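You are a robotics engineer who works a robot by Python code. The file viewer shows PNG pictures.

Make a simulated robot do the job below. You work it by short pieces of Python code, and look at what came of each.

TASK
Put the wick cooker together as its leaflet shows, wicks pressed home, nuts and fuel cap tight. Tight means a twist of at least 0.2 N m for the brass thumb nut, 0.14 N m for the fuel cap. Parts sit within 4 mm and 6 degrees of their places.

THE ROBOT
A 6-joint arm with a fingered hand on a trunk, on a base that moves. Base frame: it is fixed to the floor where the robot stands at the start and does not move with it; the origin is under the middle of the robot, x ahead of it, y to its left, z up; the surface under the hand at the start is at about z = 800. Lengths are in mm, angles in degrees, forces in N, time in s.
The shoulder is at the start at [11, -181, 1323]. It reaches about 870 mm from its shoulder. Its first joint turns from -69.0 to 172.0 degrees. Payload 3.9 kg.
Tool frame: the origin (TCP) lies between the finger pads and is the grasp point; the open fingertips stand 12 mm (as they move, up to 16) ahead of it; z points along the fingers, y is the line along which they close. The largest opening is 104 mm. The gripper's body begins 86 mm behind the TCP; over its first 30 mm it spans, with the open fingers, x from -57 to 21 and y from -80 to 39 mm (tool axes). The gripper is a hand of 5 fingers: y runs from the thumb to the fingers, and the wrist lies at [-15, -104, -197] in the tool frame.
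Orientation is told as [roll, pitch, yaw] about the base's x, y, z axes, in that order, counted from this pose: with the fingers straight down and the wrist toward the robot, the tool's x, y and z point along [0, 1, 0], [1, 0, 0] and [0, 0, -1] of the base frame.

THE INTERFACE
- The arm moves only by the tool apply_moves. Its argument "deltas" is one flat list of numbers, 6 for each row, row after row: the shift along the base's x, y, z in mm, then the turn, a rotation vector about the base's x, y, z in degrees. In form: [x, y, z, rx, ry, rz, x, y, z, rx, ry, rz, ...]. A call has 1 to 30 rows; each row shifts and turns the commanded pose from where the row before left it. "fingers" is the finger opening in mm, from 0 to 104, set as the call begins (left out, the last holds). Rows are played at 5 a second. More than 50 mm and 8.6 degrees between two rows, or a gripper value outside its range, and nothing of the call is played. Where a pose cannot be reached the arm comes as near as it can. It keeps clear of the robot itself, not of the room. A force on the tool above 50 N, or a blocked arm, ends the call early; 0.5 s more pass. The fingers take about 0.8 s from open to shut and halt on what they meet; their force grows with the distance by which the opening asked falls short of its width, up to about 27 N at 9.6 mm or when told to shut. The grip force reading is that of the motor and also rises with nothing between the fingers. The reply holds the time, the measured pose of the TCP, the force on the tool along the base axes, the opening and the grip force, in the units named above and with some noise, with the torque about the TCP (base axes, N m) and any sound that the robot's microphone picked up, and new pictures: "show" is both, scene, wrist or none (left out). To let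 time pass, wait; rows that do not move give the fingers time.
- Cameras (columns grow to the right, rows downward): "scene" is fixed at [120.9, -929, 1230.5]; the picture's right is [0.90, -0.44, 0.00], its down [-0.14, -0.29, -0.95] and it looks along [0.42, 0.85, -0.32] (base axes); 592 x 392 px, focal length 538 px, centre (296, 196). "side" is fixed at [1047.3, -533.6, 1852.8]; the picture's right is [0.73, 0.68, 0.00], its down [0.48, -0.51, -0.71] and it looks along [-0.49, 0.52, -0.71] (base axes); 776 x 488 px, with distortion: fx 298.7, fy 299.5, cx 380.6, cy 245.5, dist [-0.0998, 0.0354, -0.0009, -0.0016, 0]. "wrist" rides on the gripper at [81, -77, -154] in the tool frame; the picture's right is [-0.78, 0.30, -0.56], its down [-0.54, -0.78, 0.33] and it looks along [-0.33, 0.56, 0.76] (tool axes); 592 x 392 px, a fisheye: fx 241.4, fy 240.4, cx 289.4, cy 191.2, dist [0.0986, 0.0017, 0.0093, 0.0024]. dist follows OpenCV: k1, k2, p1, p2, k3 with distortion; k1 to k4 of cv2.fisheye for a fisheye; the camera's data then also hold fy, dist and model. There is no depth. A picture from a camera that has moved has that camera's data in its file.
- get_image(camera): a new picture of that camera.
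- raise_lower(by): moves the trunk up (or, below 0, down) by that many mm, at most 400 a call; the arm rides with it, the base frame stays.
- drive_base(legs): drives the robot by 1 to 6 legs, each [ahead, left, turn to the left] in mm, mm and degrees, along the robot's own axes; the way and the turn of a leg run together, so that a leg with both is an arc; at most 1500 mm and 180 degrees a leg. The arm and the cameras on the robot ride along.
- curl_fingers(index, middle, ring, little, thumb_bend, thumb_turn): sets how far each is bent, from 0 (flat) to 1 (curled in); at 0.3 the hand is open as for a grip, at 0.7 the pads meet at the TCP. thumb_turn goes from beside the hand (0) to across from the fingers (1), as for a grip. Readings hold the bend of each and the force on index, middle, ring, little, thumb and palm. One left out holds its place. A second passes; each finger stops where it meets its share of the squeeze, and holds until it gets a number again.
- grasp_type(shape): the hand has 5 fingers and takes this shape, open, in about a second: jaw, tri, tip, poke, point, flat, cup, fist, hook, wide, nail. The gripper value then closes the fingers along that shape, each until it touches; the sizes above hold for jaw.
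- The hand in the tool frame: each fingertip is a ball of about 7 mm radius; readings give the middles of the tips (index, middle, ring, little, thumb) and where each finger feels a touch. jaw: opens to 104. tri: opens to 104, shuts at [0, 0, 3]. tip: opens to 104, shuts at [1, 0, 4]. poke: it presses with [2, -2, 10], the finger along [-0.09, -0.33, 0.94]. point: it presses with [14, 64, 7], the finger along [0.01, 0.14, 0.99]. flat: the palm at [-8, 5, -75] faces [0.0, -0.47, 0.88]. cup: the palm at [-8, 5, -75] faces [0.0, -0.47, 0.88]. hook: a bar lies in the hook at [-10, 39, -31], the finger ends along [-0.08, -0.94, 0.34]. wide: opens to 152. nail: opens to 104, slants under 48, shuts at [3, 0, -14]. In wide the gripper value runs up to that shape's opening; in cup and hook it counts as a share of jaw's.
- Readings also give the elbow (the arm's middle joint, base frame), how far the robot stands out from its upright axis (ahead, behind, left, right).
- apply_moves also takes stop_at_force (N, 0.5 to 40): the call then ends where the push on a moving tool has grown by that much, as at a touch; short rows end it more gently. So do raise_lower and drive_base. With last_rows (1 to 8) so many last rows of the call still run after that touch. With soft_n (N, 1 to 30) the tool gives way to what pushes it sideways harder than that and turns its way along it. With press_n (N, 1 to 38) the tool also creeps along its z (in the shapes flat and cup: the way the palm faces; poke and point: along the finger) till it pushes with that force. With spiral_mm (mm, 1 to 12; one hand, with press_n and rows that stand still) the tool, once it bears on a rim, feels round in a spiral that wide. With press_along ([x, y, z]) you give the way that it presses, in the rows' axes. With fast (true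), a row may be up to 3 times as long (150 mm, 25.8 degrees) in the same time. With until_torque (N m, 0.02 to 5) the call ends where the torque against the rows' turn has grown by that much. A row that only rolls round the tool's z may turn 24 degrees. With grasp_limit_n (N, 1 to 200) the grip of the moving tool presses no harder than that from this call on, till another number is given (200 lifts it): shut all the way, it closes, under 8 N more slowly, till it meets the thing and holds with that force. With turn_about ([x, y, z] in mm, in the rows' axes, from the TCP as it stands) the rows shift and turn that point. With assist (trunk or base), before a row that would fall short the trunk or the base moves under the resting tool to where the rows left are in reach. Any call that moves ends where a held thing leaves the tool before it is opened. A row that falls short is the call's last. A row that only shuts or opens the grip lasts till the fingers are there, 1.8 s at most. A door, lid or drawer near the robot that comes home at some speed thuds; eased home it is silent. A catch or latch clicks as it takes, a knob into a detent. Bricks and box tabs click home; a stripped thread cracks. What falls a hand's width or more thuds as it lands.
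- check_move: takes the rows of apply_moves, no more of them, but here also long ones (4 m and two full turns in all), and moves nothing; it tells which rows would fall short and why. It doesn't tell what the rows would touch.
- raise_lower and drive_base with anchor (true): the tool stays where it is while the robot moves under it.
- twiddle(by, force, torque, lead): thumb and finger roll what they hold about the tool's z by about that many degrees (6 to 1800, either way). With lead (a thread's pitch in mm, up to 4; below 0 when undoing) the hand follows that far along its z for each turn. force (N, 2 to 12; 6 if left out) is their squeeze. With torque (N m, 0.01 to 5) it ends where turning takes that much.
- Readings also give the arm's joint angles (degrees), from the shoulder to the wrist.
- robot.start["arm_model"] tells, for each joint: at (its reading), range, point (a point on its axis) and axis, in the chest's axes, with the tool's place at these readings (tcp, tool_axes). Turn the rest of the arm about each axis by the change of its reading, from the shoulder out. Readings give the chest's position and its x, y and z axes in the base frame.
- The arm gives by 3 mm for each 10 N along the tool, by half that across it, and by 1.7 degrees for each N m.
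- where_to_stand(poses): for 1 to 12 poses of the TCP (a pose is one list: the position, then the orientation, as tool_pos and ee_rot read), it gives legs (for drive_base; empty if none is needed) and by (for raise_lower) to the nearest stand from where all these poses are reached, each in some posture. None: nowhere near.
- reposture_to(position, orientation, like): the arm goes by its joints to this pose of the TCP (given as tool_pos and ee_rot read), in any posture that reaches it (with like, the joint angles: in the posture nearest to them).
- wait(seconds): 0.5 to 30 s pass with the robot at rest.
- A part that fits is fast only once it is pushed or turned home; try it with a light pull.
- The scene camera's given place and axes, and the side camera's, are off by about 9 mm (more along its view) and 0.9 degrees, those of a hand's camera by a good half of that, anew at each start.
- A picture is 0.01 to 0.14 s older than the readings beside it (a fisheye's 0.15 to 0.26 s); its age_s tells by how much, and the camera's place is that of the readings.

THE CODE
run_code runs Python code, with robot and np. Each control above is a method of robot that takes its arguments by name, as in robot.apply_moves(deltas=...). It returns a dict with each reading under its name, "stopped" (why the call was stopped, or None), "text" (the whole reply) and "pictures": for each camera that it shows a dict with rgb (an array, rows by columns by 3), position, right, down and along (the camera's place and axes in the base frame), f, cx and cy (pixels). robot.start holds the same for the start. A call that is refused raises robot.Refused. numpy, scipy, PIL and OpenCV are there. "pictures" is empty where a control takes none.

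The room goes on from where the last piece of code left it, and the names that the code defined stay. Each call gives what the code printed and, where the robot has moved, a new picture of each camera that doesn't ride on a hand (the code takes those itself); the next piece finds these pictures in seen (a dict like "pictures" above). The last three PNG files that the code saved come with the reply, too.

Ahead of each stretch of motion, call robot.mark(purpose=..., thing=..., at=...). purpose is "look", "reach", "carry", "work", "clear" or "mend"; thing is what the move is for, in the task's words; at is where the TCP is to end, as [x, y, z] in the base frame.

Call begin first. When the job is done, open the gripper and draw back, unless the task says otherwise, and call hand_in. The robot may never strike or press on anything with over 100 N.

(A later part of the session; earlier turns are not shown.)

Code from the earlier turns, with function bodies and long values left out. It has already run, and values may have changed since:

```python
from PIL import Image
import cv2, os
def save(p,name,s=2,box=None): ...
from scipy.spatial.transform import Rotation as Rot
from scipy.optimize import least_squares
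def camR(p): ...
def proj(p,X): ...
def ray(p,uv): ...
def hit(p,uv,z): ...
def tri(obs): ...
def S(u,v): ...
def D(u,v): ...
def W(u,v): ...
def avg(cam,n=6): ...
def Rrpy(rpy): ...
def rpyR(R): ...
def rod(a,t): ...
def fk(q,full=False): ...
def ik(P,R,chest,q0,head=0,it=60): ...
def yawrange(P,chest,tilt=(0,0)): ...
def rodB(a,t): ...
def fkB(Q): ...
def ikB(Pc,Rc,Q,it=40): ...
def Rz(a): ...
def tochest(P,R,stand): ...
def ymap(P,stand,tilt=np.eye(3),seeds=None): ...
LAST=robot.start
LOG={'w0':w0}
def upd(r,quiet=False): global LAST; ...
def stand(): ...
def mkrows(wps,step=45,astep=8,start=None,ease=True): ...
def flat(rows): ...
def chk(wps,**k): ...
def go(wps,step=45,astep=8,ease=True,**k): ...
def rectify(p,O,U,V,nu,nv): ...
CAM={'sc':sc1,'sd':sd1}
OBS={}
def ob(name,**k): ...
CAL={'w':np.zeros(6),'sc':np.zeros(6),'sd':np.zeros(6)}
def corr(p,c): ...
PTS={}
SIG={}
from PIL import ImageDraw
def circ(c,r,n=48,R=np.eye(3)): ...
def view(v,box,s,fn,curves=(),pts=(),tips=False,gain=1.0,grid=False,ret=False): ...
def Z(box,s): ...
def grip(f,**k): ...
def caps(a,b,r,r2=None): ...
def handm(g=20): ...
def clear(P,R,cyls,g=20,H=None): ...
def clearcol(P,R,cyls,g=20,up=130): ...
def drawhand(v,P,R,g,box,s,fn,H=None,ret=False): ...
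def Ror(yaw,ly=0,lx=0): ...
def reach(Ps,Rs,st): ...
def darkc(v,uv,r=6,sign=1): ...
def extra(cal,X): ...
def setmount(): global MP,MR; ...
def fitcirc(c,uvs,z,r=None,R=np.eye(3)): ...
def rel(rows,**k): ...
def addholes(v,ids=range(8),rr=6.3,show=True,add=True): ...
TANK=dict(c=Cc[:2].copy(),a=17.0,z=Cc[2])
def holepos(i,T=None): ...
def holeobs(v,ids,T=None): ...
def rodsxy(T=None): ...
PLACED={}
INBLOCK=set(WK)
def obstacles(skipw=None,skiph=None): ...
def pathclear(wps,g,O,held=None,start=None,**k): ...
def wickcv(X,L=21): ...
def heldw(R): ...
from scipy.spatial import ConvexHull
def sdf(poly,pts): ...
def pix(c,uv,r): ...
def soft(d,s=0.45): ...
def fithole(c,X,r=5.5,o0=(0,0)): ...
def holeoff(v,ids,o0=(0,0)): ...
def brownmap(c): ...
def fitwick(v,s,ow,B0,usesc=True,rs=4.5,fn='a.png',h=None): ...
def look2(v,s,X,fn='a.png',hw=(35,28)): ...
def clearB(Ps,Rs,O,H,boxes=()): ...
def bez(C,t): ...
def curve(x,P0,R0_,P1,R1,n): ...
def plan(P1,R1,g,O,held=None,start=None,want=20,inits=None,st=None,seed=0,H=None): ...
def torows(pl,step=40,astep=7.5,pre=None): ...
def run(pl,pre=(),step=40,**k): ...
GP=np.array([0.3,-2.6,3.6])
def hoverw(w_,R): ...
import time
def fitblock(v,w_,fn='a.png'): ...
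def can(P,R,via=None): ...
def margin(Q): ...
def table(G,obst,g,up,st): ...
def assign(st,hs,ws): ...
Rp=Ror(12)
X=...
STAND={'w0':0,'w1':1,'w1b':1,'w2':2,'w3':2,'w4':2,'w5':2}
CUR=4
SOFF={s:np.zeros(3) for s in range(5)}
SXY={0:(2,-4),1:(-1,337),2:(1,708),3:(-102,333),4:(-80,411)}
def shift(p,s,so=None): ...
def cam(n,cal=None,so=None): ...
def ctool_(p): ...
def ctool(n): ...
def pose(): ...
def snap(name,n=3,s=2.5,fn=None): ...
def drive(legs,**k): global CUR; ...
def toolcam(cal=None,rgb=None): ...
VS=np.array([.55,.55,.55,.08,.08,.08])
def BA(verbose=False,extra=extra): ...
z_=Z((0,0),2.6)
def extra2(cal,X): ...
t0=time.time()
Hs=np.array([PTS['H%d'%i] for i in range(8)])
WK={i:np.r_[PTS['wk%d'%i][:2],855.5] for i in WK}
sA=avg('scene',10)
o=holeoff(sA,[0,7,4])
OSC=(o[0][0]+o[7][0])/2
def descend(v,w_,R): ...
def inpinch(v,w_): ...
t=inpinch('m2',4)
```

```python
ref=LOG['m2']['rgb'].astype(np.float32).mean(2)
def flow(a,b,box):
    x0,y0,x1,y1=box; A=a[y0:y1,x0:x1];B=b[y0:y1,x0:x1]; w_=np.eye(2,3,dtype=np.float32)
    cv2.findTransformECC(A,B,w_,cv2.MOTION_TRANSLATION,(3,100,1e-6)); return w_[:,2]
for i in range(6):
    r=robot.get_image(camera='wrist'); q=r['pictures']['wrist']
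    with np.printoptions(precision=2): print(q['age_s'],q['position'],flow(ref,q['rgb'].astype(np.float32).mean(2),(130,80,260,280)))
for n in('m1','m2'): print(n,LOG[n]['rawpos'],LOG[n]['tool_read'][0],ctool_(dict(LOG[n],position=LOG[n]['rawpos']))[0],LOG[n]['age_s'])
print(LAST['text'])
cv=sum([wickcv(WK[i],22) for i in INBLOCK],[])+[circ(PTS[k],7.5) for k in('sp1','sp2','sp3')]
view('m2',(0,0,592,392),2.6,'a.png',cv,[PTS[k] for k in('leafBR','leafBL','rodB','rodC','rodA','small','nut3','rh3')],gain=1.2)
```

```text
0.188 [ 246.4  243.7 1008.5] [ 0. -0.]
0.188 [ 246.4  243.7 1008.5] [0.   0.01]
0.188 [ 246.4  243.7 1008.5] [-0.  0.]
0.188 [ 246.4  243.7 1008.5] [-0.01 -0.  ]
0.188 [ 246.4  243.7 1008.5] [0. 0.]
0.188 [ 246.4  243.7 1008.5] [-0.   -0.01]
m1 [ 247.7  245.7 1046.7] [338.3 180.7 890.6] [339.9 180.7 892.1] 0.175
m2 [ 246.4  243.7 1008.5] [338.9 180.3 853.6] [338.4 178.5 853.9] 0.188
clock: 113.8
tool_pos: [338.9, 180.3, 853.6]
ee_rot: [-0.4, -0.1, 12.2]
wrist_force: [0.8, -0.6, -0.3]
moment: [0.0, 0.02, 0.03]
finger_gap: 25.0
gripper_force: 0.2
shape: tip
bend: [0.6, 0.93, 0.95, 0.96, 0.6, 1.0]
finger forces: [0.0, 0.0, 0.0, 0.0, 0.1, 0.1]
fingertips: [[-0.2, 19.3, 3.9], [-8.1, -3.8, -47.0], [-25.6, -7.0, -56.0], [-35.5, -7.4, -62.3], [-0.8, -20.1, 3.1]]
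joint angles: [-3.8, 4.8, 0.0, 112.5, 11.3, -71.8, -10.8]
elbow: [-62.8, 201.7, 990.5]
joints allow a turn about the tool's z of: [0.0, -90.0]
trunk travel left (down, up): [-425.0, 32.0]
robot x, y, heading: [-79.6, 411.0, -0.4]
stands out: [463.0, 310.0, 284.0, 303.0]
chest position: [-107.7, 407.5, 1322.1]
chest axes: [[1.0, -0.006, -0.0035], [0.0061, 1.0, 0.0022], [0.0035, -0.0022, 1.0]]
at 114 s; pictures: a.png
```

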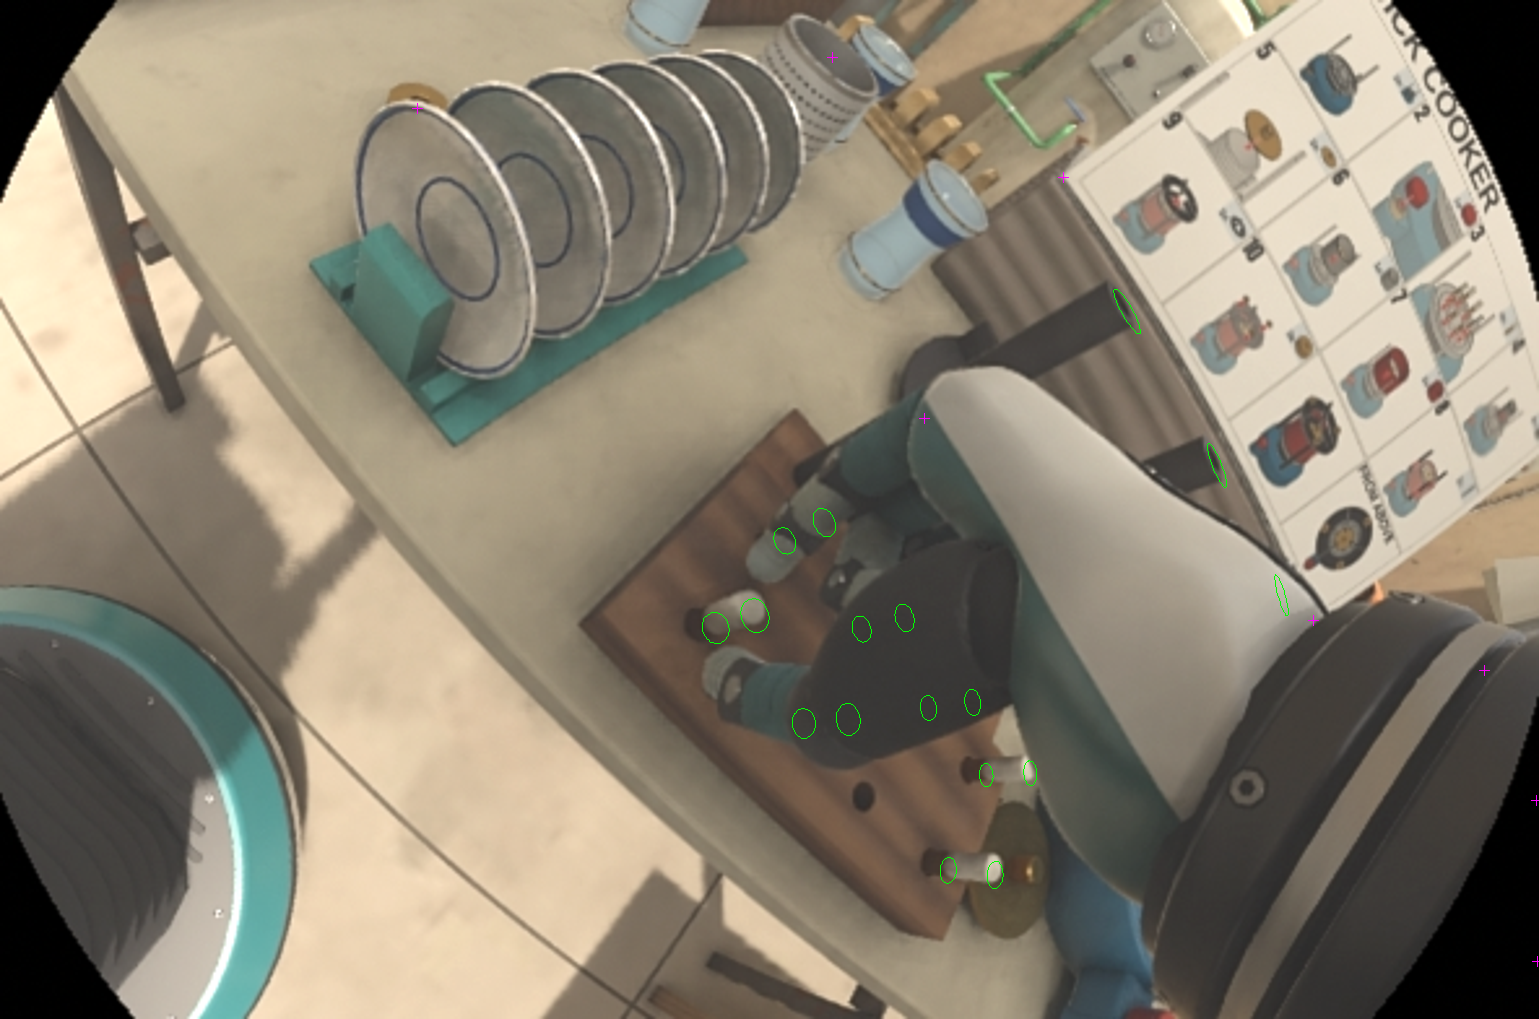

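```python
for s in SOFF: SOFF[s]=np.zeros(3)
Pt,Rt=ctool('m2'); d=Rt@(t-GP); d[2]=0; print(d)
rel([list(d*0.9)])
r=grip(0,grasp_limit_n=22); print(r['fingertips'],r['finger forces'],r.get('touch'))
INBLOCK.discard(4)
def hoverh(h,R,up=9): return holepos(h)+[0,0,44+up]-R@GP
Rh=Ror(12); P,R=pose()
pl=plan(hoverh(2,Rh),Rh,10,obstacles(),held=heldw(Rh),start=(P+[0,0,30],R))
```

```text
[1.2 2.6 0. ]
t 114.4 P [339.0, 182.0, 855.1] rpy [-0.4, -0.1, 12.2] F [0.1, -0.2, 0.4] M [-0.02, 0.03, 0.0] gap 25.0 gf 0.0 stop None
t 115.7 P [338.8, 181.9, 855.0] rpy [-0.4, -0.1, 12.2] F [0.0, -0.2, 0.1] M [0.01, -0.03, 0.0] gap 5.4 gf 22.3 stop None
[[2.8, 6.7, 4.5], [-8.2, -3.1, -50.1], [-25.1, -7.3, -57.8], [-36.1, -8.2, -62.9], [-0.1, -11.3, 2.5]] [17.5, 0.1, 0.0, 0.1, 17.2, 0.1] [[2.0, 3.2, 4.4], None, None, None, [1.2, -7.2, 2.9]]
plan: length 425 shortfall 0.0 reach margin 8 zmax 1048 [29 25 26 26 29 30 44 26 20 23 28 25]
at 116 s; pictures: scene, side
```

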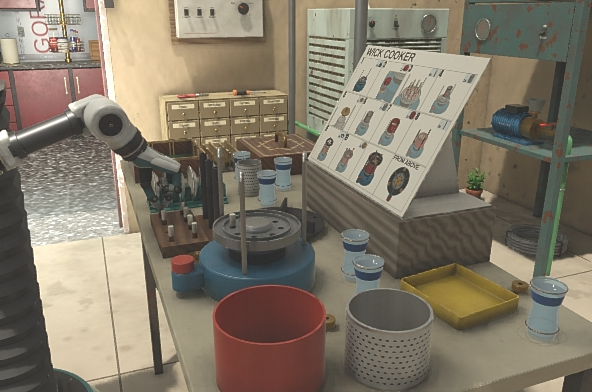

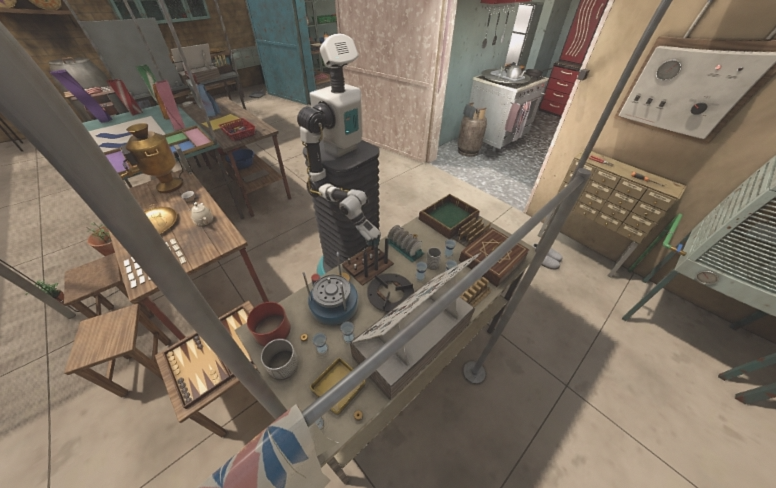

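```python
def run(pl,pre=(),step=40,post=1,**k):
    rows=[list(r)+[0]*(6-len(r)) for r in pre]+list(torows(pl,step))+[[0]*6]*post; assert len(rows)<=30,len(rows)
    t=robot.check_move(deltas=flat(rows))['text'].split('\n')[0]
    if not t.startswith('every row'): print('NOT RUN:',t); return None
    return upd(robot.apply_moves(deltas=flat(rows),**k))
def gmid(): 
    f=LAST['fingertips']; return (np.array(f[0])+np.array(f[4]))/2
def measure(v,h,usesc=True,ids=None):
    s=avg('scene',8); c=cam(v); offs=[]
    for i in (ids or range(8)):
        if i in PLACED or i==h: continue
        o,q=fithole(c,holepos(i))
        if 0<q<0.1 and np.abs(o).max()<4: offs.append(o); print('   hole',i,o.round(2),round(q,2),end='')
    ow=np.mean(offs,0) if offs else np.zeros(2); print('\n  ow',ow)
    Pt,Rt=ctool(v); B=Pt+Rt@gmid()-[0,0,44]
    B=fitwick(v,s,ow,B,usesc=usesc,h=h); B=fitwick(v,s,ow,B,usesc=usesc,h=h)
    uv=proj(c,B)[0]; dist=np.linalg.norm(B-c['position']); delta=(ray(c,uv+ow)-ray(c,uv))*dist
    G=Pt-delta+Rt@gmid(); H=holepos(h); print('  hole-end',H-B,'hole-grasp',H-G); LOG[v]['sc']=s
    return H-B,H-G
robot.mark(purpose='carry',thing='wick',at=[float(v) for v in holepos(2)+[2,0,23]])
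r=run(pl,pre=[[0,0,10],[0,0,20]]); print(r['fingertips'],r['finger forces'])
snap('m3'); dB,dG=measure('m3',2)
```

```text
t 119.9 P [419.8, -100.7, 955.4] rpy [-0.1, 0.1, 11.8] F [1.1, 0.8, -0.5] M [-0.03, -0.04, -0.01] gap 2.9 gf 22.3 stop None
[[2.8, 6.7, 4.5], [-7.6, -1.9, -57.9], [-25.1, -4.1, -65.4], [-37.3, -4.8, -71.4], [1.1, -12.0, 3.5]] [19.7, 0.0, 0.0, 0.0, 20.1, 0.1]
   hole 1 [-0.1  0.6] 0.07   hole 4 [-0.3  0.6] 0.06   hole 5 [-0.2  0.8] 0.05
  ow [-0.2  0.6]
  wick end [ 418.3 -101.4  903.5] in tool [-0.3 -1.7 52.5] len 48.9 tilt [-1.3  0.7] rms 1.2
  wick end [ 419.2 -102.2  900.6] in tool [-1.2 -1.  55.4] len 51.8 tilt [-2.5  1.7] rms 1.21
  hole-end [-3.4  0.6  0.1] hole-grasp [ -1.6  -2.6 -51.5]
at 120 s; pictures: scene, side, a.png
```

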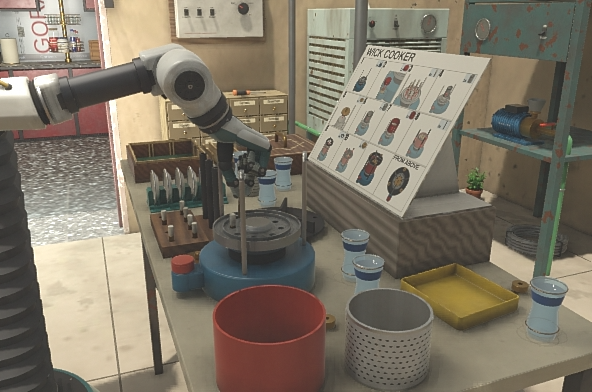

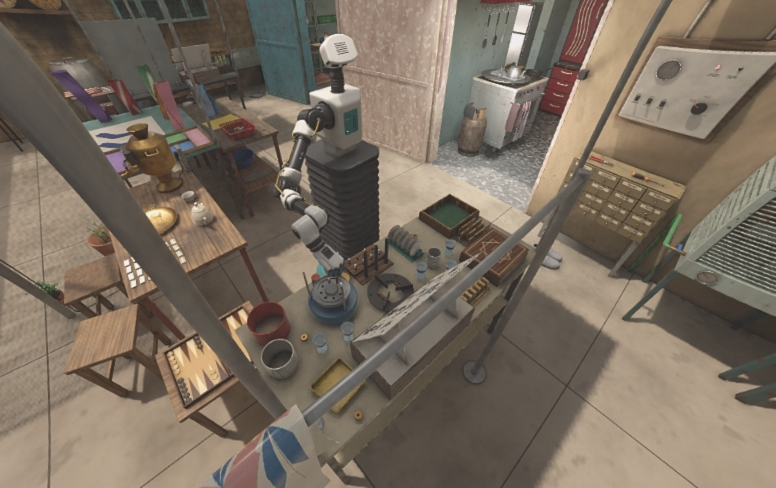

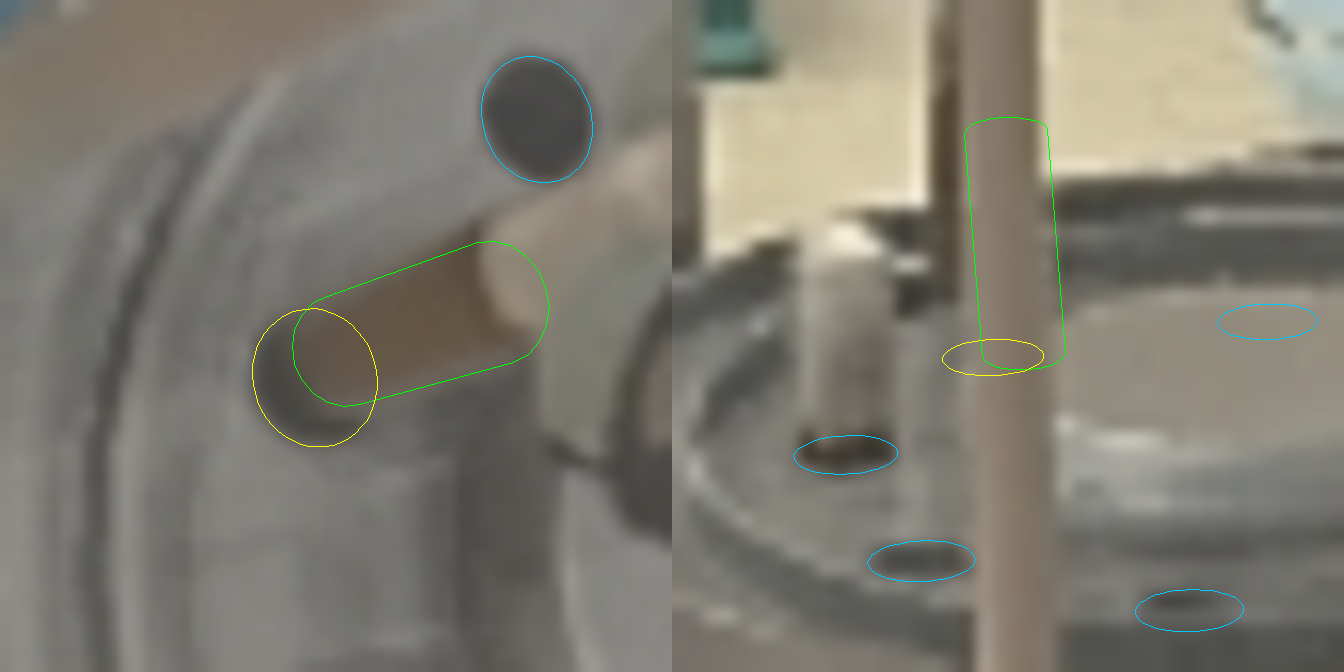

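```python
dB,dG=measure('m3',2,usesc=False)
```

```text
hole 1 [-0.1  0.6] 0.07   hole 4 [-0.3  0.6] 0.06   hole 5 [-0.2  0.8] 0.05
  ow [-0.2  0.6]
  wick end [ 416.4 -100.1  908.1] in tool [ 1.4 -3.3 47.9] len 44.3 tilt [ 1.2 -1. ] rms 0.94
  wick end [ 416.4 -100.1  908.1] in tool [ 1.3 -3.3 47.9] len 44.3 tilt [ 1.1 -1. ] rms 0.96
  hole-end [-0.6 -1.5 -7.4] hole-grasp [ -1.6  -2.5 -51.5]
at 120 s; pictures: a.png
```

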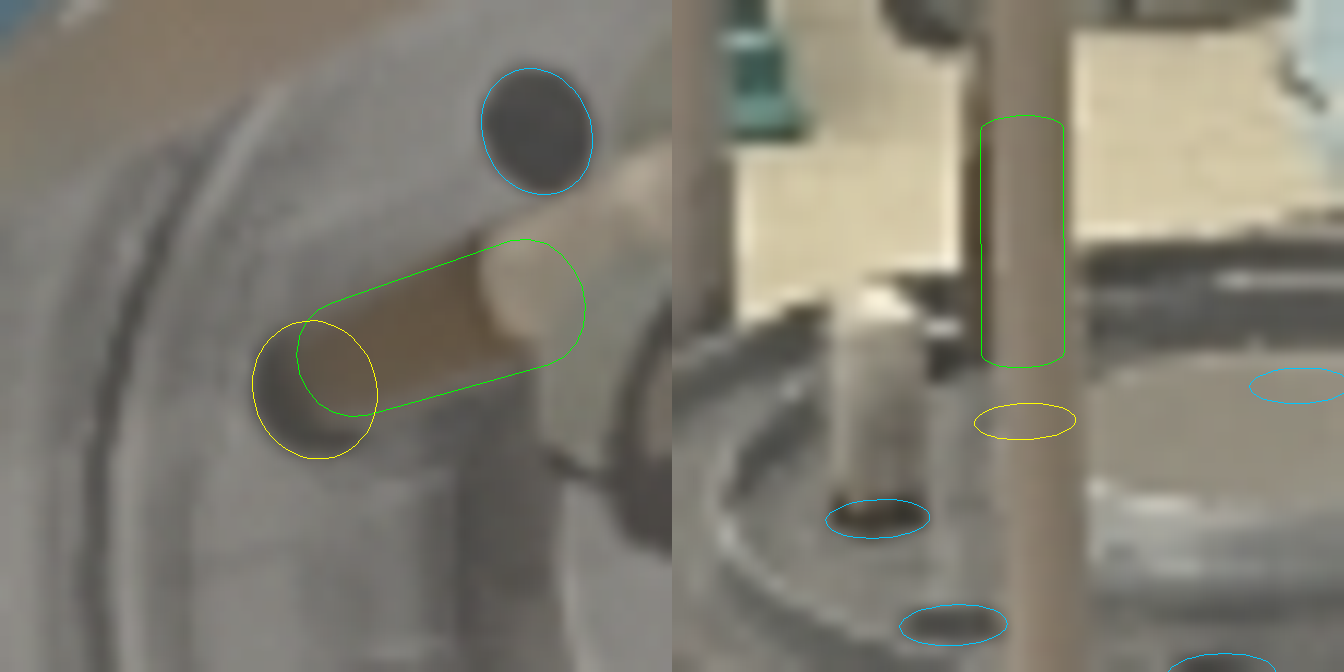

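```python
def insert(h,dB,dG):
    robot.mark(purpose='work',thing='wick',at=[float(v) for v in pose()[0]+[dG[0],dG[1],dB[2]-24]])
    z0=pose()[0][2]; gap=-dB[2]; e=(dG-dB)[:2]/4
    rows=[[dB[0],dB[1],-(gap-3.5)/2],[0,0,-(gap-3.5)/2],[0,0,-3.5],[0,0,-4.5]]+[[e[0],e[1],-5]]*4+[[0,0,-3]]*3
    r=rel(rows,stop_at_force=4); depth=z0-pose()[0][2]-gap; print('  depth %.1f'%depth,r['fingertips'][0],r['fingertips'][4],r['finger forces'],r.get('touch'),r.get('heard')); return depth
def press(F=20):
    r=rel([[0,0,-2]]*11+[[0,0,0]],stop_at_force=F); print('  heard',r.get('heard'),r['fingertips'][0],r['fingertips'][4],r['finger forces'],r.get('touch')); return r
def pull():
    f=LAST['wrist_force'][2]; z0=pose()[0][2]; d=float(np.clip(2.2+0.55*f,2,5.4)); r=rel([[0,0,d],[0,0,0],[0,0,0]]); print('  pull %.1f mm: mean F'%d,r.get('mean force'),'rose %.1f'%(pose()[0][2]-z0),'heard',r.get('heard')); return r
dep=insert(2,dB+[0.5,-0.3,0],dG+[0.4,0,0])
if dep>20:
    r=press()
    if r.get('heard')=='snap': r=pull()
snap('m4'); sA=avg('scene',5); look2('m4',sA,holepos(2)+[0,0,10])
```

```text
t 121.5 P [419.8, -101.6, 948.7] rpy [-0.1, 0.1, 11.8] F [0.3, 0.2, 1.5] M [0.02, 0.04, 0.0] gap 4.4 gf 14.6 stop stopped in row 6: the force on the tool changed by as much as was asked; the commanded pose now lies on the row's line, as far along as the tool got
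  depth -0.7 [1.0, 6.3, 4.2] [2.8, -11.1, 3.0] [13.8, 0.0, 0.1, 0.0, 13.2, 0.1] [[1.6, 2.5, 3.0], None, None, None, [2.7, -6.7, 2.8]] None
at 122 s; pictures: scene, side, a.png
```

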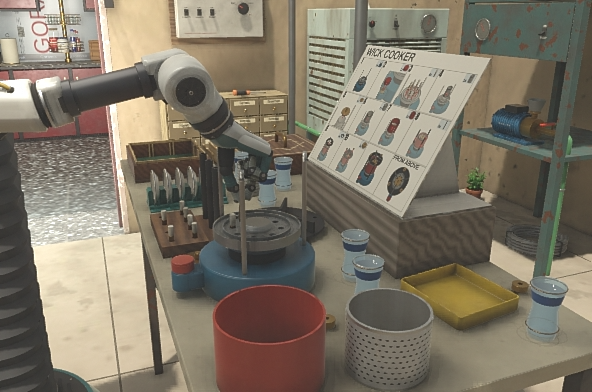

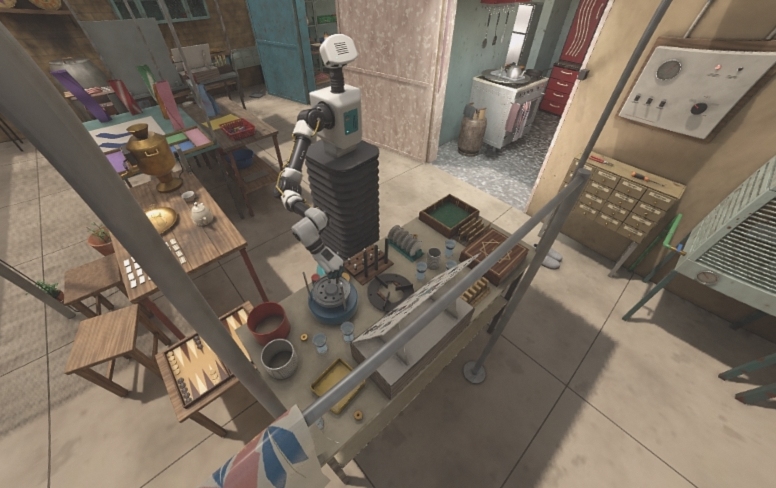

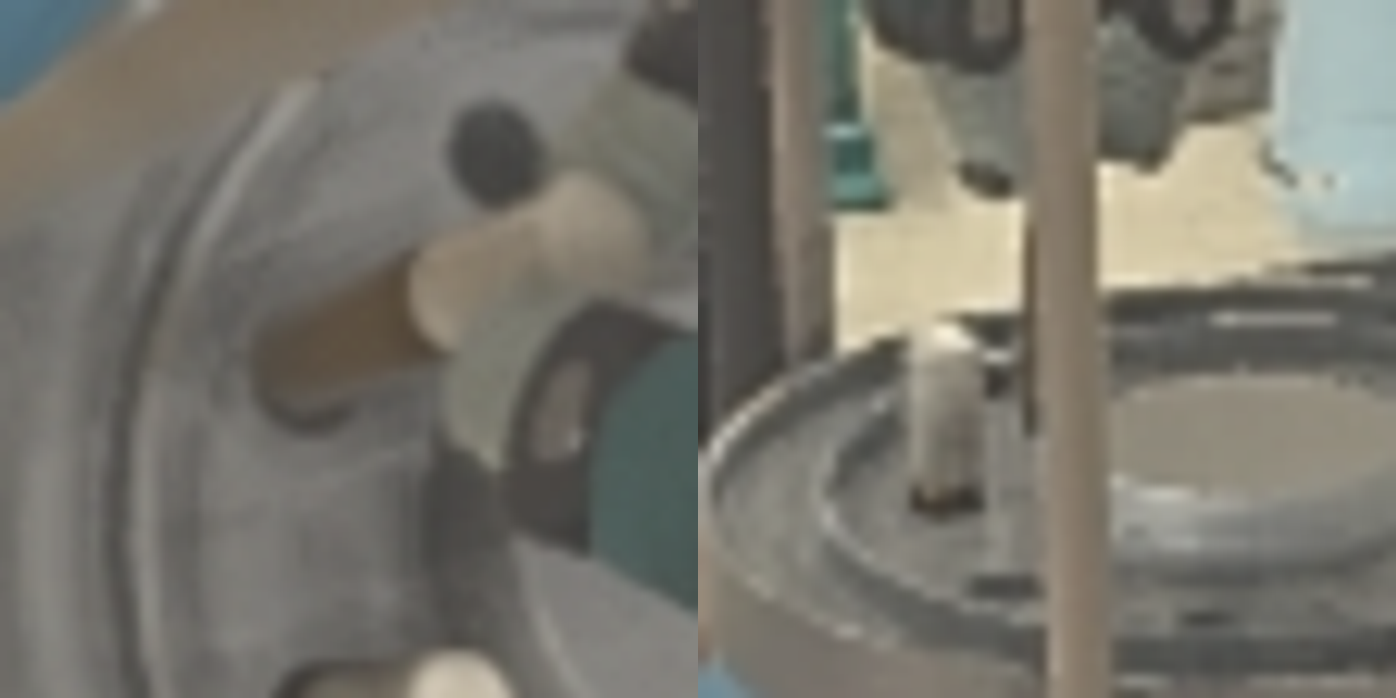

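```python
def fitwick(v,s,ow,B0,usesc=True,rs=4.5,fn='a.png',h=None,zfix=None,Lw=44.3):
    cw=cam(v); cs=cam(s); Pt,Rt=ctool(v); Gw=Pt+Rt@gmid()
    def poly(c,B,o,L=26):
        ax=(Gw-B)/np.linalg.norm(Gw-B); return proj(c,np.r_[circ(B,rs,20),circ(B+L*ax,rs,20)])+o
    data=[]
    for c,o,L in((cw,ow,13),(cs,OSC,14))[:2 if usesc else 1]:
        pl=poly(c,B0,o,L); pt=pix(c,pl.mean(0),20); m=sdf(pl,pt)<3.2
        e=proj(c,[B0,B0+(Gw-B0)/np.linalg.norm(Gw-B0)*L])+o; u=(e[1]-e[0]); m&=((pt-e[0])@u/(u@u)<1); pt=pt[m]
        data.append((c,o,pt,brownmap(c)[pt[:,1],pt[:,0]]))
    def f(x):
        r=[(x[3+2*k]+(x[4+2*k]-x[3+2*k])*soft(sdf(poly(c,x[:3],o),pt),0.6)-y)/0.012 for k,(c,o,pt,y) in enumerate(data)]
        return np.concatenate(r+[np.ones(10)*((x[2]-zfix)/0.1 if zfix else (np.linalg.norm(Gw-x[:3])-Lw)/(2.0 if usesc else 0.1))])
    x0=np.r_[B0,np.ravel([[np.percentile(d[3],15),np.percentile(d[3],90)] for d in data])]
    s_=least_squares(f,x0,loss='soft_l1'); B=s_.x[:3]
    ims=[]
    for c0,c,o,sz,hw in((v,cw,ow,12,28),(s,cs,OSC,16,21)):
        uv=proj(c,B)[0]; box=(int(uv[0]-hw),int(uv[1]-hw),int(uv[0]-hw)+2*hw,int(uv[1]-hw)+2*hw); im=view(c0,box,sz,None,gain=1.4,ret=True); d=ImageDraw.Draw(im)
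        T=lambda q:[((a+.5-box[0])*sz-.5,(b+.5-box[1])*sz-.5) for a,b in q]
        pl=poly(c,B,o); hv=ConvexHull(pl).vertices; d.line(T(pl[np.r_[hv,hv[0]]]),fill=(0,255,0))
        for i in range(8): d.line(T(proj(c,circ(holepos(i),5.5))+o),fill=(255,255,0) if i==h else (0,200,255))
        ims.append(np.array(im))
    Image.fromarray(np.hstack(ims)).save(fn)
    print('  wick end',B,'in tool',Rt.T@(B-Pt),'len',round(np.linalg.norm(Gw-B),1),'rms',np.sqrt(np.mean(s_.fun**2)).round(2))
    return B
def measure(v,h,usesc=True,ids=None,**k):
    s=avg('scene',8); c=cam(v); offs=[]
    for i in (ids or range(8)):
        if i in PLACED or i==h: continue
        o,q=fithole(c,holepos(i))
        if 0<q<0.1 and np.abs(o).max()<4: offs.append(o); print('   hole',i,o.round(2),round(q,2),end='')
    ow=np.mean(offs,0) if offs else np.zeros(2); print('\n  ow',ow)
    Pt,Rt=ctool(v); B=Pt+Rt@gmid()-[0,0,44]
    B=fitwick(v,s,ow,B,usesc=usesc,h=h,**k); B=fitwick(v,s,ow,B,usesc=usesc,h=h,**k)
    uv=proj(c,B)[0]; dist=np.linalg.norm(B-c['position']); delta=(ray(c,uv+ow)-ray(c,uv))*dist
    G=Pt-delta+Rt@gmid(); H=holepos(h); print('  hole-end',H-B,'hole-grasp',H-G); LOG[v]['sc']=s
    return H-B,H-G
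dB,dG=measure('m4',2,usesc=False,zfix=TANK['z'])
```

```text
hole 1 [0.2 0.2] 0.09   hole 4 [0.  0.4] 0.06   hole 5 [0.1 0.6] 0.05
  ow [0.1 0.4]
  wick end [ 418.2 -100.3  900.6] in tool [ 2.8 -1.4 47.6] len 44.1 rms 1.02
  wick end [ 418.1 -100.3  900.6] in tool [ 2.9 -1.5 47.6] len 44.1 rms 1.02
  hole-end [-2.3 -1.3  0. ] hole-grasp [ -1.8  -0.4 -44.1]
at 122 s; pictures: a.png
```

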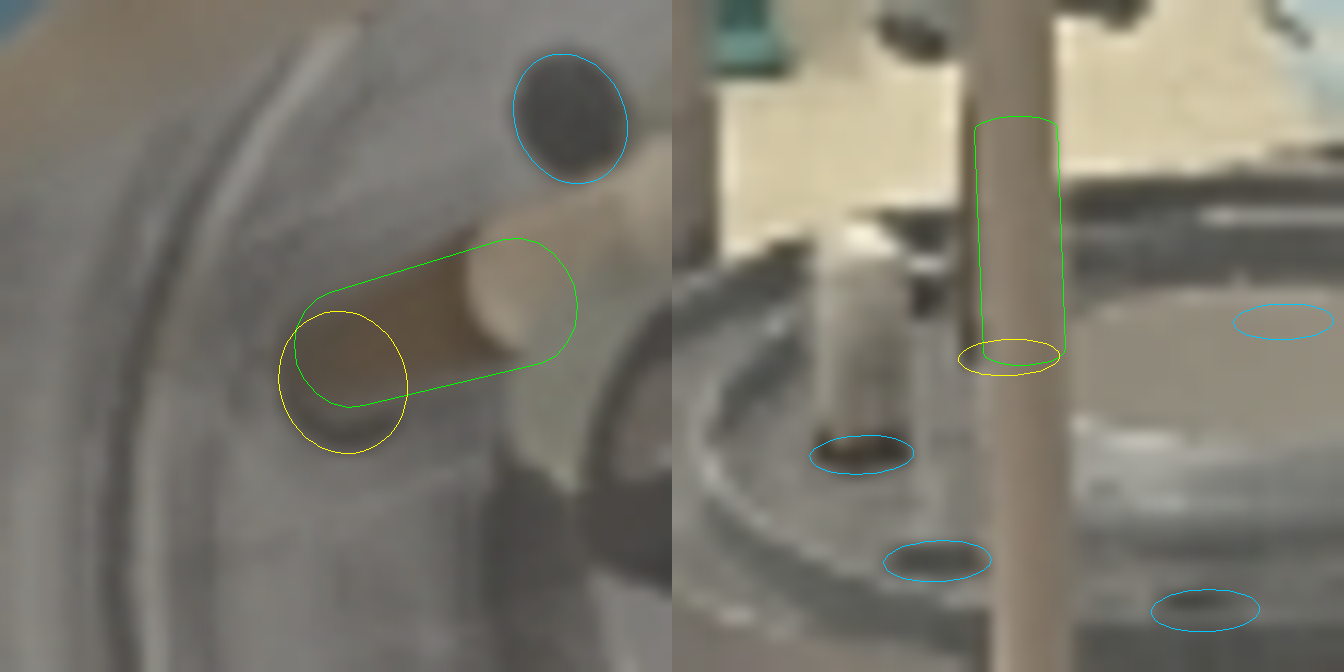

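```python
def insert(h,dB,dG,lift=0):
    robot.mark(purpose='work',thing='wick',at=[float(v) for v in pose()[0]+[dG[0],dG[1],dB[2]-24]])
    z0=pose()[0][2]; gap=-dB[2]; e=(dG-dB)[:2]/4
    if lift: rows=[[0,0,lift],[dB[0],dB[1],0],[0,0,-lift],[0,0,-3]]
    else: rows=[[dB[0],dB[1],-(gap-3.5)/2],[0,0,-(gap-3.5)/2],[0,0,-3.5],[0,0,-3]]
    rows+=[[0,0,-3]]+[[e[0],e[1],-4.5]]*4+[[0,0,-3]]*3
    r=rel(rows,stop_at_force=3.5); depth=z0-pose()[0][2]-gap; print('  depth %.1f'%depth,r['fingertips'][0],r['fingertips'][4],r['finger forces'],r.get('touch'),r.get('heard')); return depth
dep=insert(2,np.array([-1.6,-1.7,0]),np.array([-1.6,-0.8,0]),lift=3)
if dep>20:
    r=press()
    if r.get('heard')=='snap': r=pull()
snap('m5'); sA=avg('scene',5); look2('m5',sA,holepos(2)+[0,0,10])
```

```text
t 123.2 P [417.9, -105.0, 946.9] rpy [0.0, 0.1, 11.8] F [0.1, 0.6, 1.3] M [0.01, 0.01, 0.01] gap 4.1 gf 14.5 stop stopped in row 6: the force on the tool changed by as much as was asked; the commanded pose now lies on the row's line, as far along as the tool got
  depth 1.8 [1.0, 6.3, 4.2] [-1.6, -10.7, 2.2] [12.8, 0.1, 0.0, 0.1, 13.4, 0.0] [[1.9, 2.8, 4.5], None, None, None, [0.2, -6.3, 2.9]] None
at 123 s; pictures: scene, side, a.png
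```

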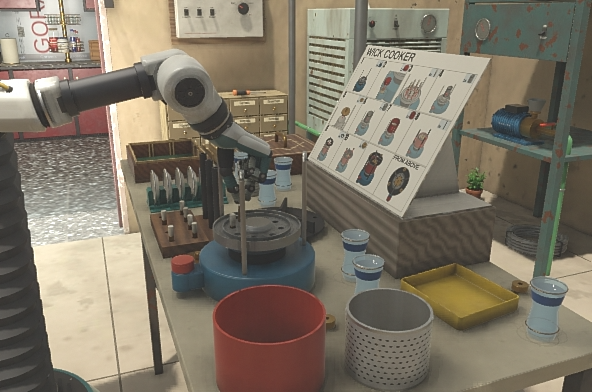

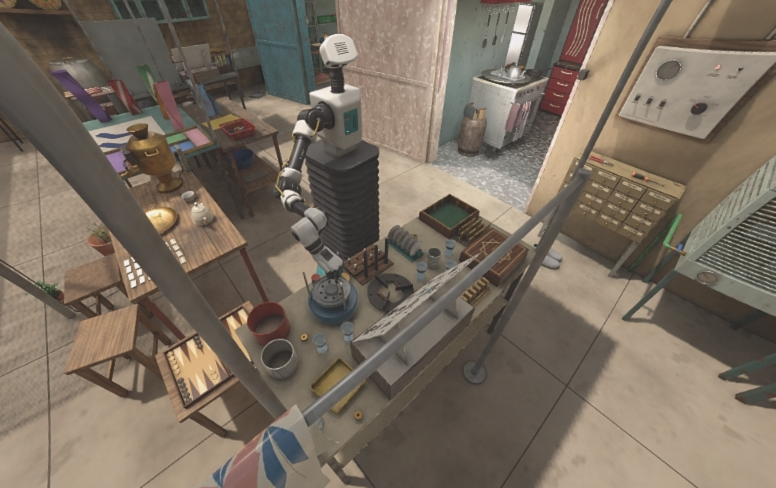

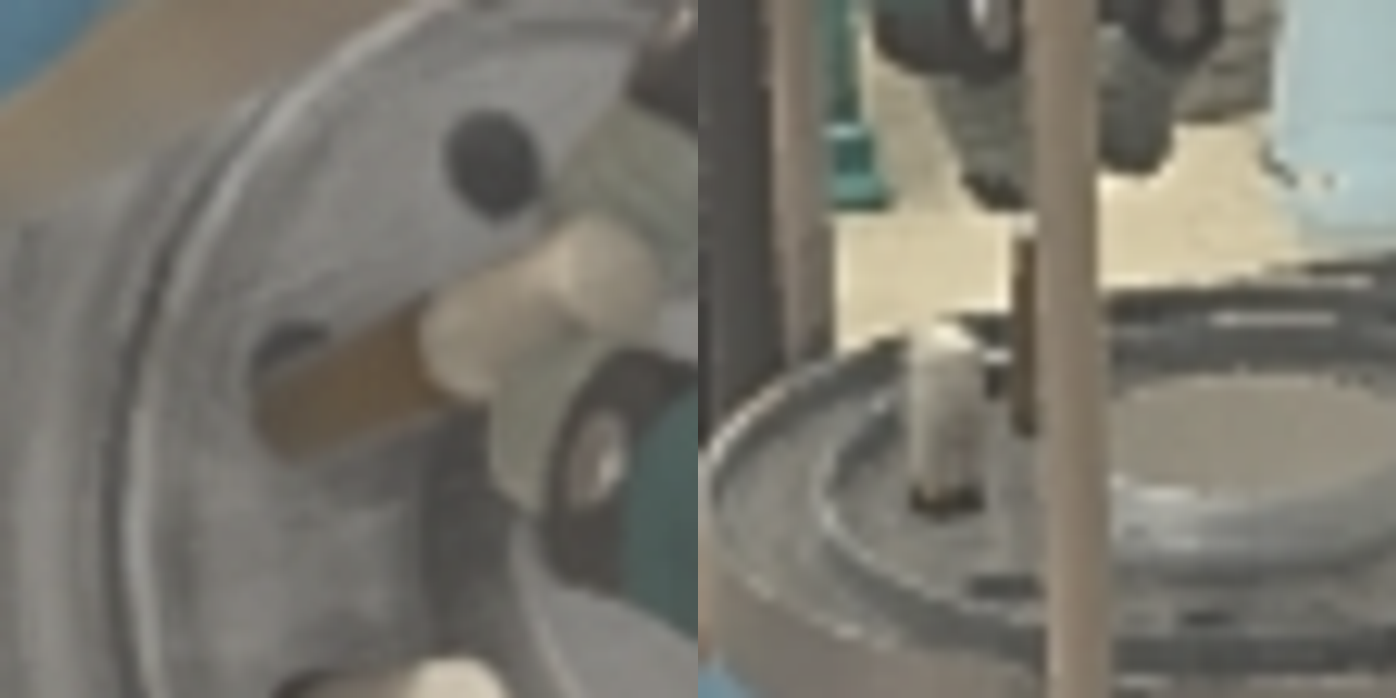

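```python
dB,dG=measure('m5',2,usesc=False,zfix=TANK['z'])
robot.mark(purpose='mend',thing='wick',at=[float(v) for v in pose()[0]+[0,2,3]])
r=rel([[0,0,3.5],[dB[0]*0.7,dB[1]*0.7,0],[0,0,0],[0,0,0]],grasp_limit_n=8); print(r['fingertips'][0],r['fingertips'][4],r['finger forces'])
snap('m6'); dB,dG=measure('m6',2,usesc=False,Lw=43.6)
```

```text
hole 4 [-0.2  0.5] 0.06   hole 5 [-0.2  0.6] 0.05
  ow [-0.2  0.6]
  wick end [ 414.8 -103.1  900.6] in tool [ 2.  -3.4 46.7] len 43.6 rms 1.15
  wick end [ 414.3 -102.9  900.6] in tool [ 2.4 -3.9 46.7] len 43.7 rms 1.05
  hole-end [1.6 1.3 0. ] hole-grasp [ -1.2   3.3 -43.7]
t 124.5 P [418.4, -103.9, 950.7] rpy [-0.1, 0.1, 11.8] F [-0.7, -0.5, 0.5] M [-0.01, 0.01, -0.02] gap 5.2 gf 3.7 stop None
[1.0, 7.5, 3.9] [1.0, -13.2, 3.1] [3.5, 0.0, 0.1, 0.0, 3.3, 0.0]
   hole 4 [-0.1  0.8] 0.06   hole 5 [-0.2  0.9] 0.05
  ow [-0.1  0.9]
  wick end [ 415.9 -100.6  903.9] in tool [ 3.4 -2.3 47. ] len 43.6 rms 1.2
  wick end [ 415.8 -100.7  903.9] in tool [ 3.4 -2.4 47. ] len 43.6 rms 1.14
  hole-end [ 0.  -0.9 -3.3] hole-grasp [ -0.8   1.1 -47. ]
at 124 s; pictures: scene, side, a.png
```

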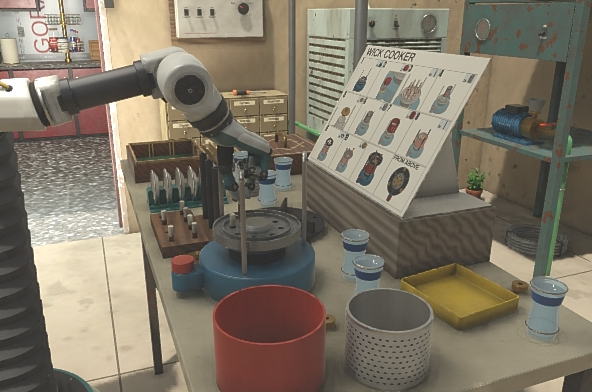

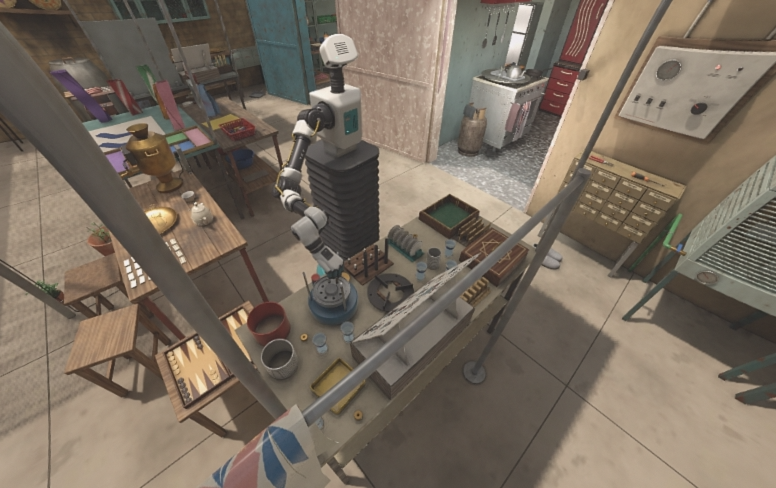

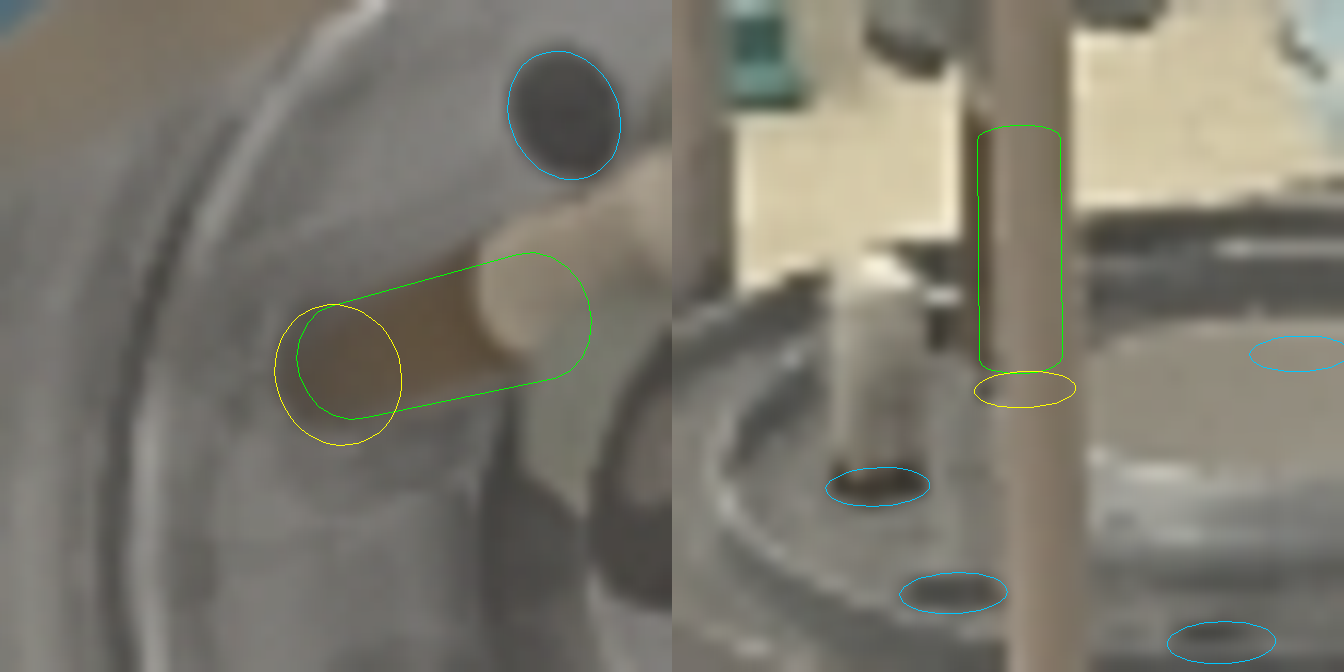

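```python
def fitwick(v,s,ow,B0,usesc=True,rs=4.6,fn='a.png',h=None,zfix=None,Lw=44.0):
    global WTOP
    cw=cam(v); cs=cam(s); Pt,Rt=ctool(v); G0=Pt+Rt@gmid(); side=np.cross(Rt[:,1],[0,0,1.]); side/=np.linalg.norm(side)
    def poly(c,B,o,e,L=26):
        Gw=G0+e*side; ax=(Gw-B)/np.linalg.norm(Gw-B); return proj(c,np.r_[circ(B,rs,20),circ(B+L*ax,rs,20)])+o
    data=[]
    for c,o,L in((cw,ow,17),(cs,OSC,14))[:2 if usesc else 1]:
        pl=poly(c,B0,o,0,L); pt=pix(c,pl.mean(0),22); m=sdf(pl,pt)<3.5
        e=proj(c,[B0,B0+(G0-B0)/np.linalg.norm(G0-B0)*L])+o; u=(e[1]-e[0]); m&=((pt-e[0])@u/(u@u)<1); pt=pt[m]
        data.append((c,o,pt,brownmap(c)[pt[:,1],pt[:,0]],np.clip((pt-e[0])@u/(u@u),-0.3,1)))
    def f(x):
        r=[(x[4+3*k]+(x[5+3*k]+x[6+3*k]*t-x[4+3*k])*soft(sdf(poly(c,x[:3],o,x[3]),pt),0.6)-y)/0.010 for k,(c,o,pt,y,t) in enumerate(data)]
        return np.concatenate(r+[[x[3]/2.5],np.ones(10)*((x[2]-zfix)/0.1 if zfix else (np.linalg.norm(G0-x[:3])-Lw)/(2.0 if usesc else 0.1))])
    x0=np.r_[B0,0,np.ravel([[np.percentile(d[3],15),np.percentile(d[3],90),0] for d in data])]
    s_=least_squares(f,x0,loss='soft_l1'); B=s_.x[:3]; e_=s_.x[3]; WTOP=e_*side
    ims=[]
    for c0,c,o,sz,hw in((v,cw,ow,12,28),(s,cs,OSC,16,21)):
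        uv=proj(c,B)[0]; box=(int(uv[0]-hw),int(uv[1]-hw),int(uv[0]-hw)+2*hw,int(uv[1]-hw)+2*hw); im=view(c0,box,sz,None,gain=1.5,ret=True); d=ImageDraw.Draw(im)
        T=lambda q:[((a+.5-box[0])*sz-.5,(b+.5-box[1])*sz-.5) for a,b in q]
        pl=poly(c,B,o,e_); hv=ConvexHull(pl).vertices; d.line(T(pl[np.r_[hv,hv[0]]]),fill=(0,255,0))
        for i in range(8): d.line(T(proj(c,circ(holepos(i),5.5))+o),fill=(255,255,0) if i==h else (0,200,255))
        ims.append(np.array(im))
    Image.fromarray(np.hstack(ims)).save(fn)
    print('  wick end',B,'in tool',Rt.T@(B-Pt),'len',round(np.linalg.norm(G0-B),1),'off-centre',WTOP,'rms',np.sqrt(np.mean(s_.fun**2)).round(2))
    return B
for v,k in(('m4',dict(zfix=TANK['z'])),('m5',dict(zfix=TANK['z'])),('m6',dict(Lw=43.6))):
    dB,dG=measure(v,2,usesc=False,ids=[4,5],fn=v+'.png',**k)
```

```text
hole 4 [0.  0.4] 0.06   hole 5 [0.1 0.6] 0.05
  ow [0.  0.5]
  wick end [ 416.9 -100.   900.6] in tool [ 3.4 -2.6 47.7] len 44.2 off-centre [-1.   4.7 -0. ] rms 0.97
  wick end [416.8 -99.9 900.6] in tool [ 3.5 -2.7 47.7] len 44.2 off-centre [-1.   4.6 -0. ] rms 0.95
  hole-end [-0.9 -1.6  0. ] hole-grasp [ -1.6   0.5 -44.2]
   hole 4 [-0.2  0.5] 0.06   hole 5 [-0.2  0.6] 0.05
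  ow [-0.2  0.6]
  wick end [ 413.6 -102.9  900.6] in tool [ 2.5 -4.6 46.7] len 43.3 off-centre [-0.4  2.1 -0. ] rms 0.92
  wick end [ 413.5 -102.8  900.6] in tool [ 2.6 -4.7 46.7] len 43.3 off-centre [-0.5  2.2 -0. ] rms 0.89
  hole-end [2.4 1.3 0. ] hole-grasp [ -0.3   2.2 -43.4]
   hole 4 [-0.1  0.8] 0.06   hole 5 [-0.2  0.9] 0.05
  ow [-0.1  0.9]
  wick end [ 414.7 -100.5  904. ] in tool [ 3.7 -3.5 47. ] len 43.6 off-centre [-0.8  3.7 -0. ] rms 0.95
  wick end [ 414.4 -100.3  904. ] in tool [ 4.  -3.7 47. ] len 43.6 off-centre [-0.7  3.3 -0. ] rms 0.89
  hole-end [ 1.4 -1.3 -3.4] hole-grasp [ -0.8   1.1 -47. ]
at 124 s; pictures: m4.png, m5.png, m6.png
```

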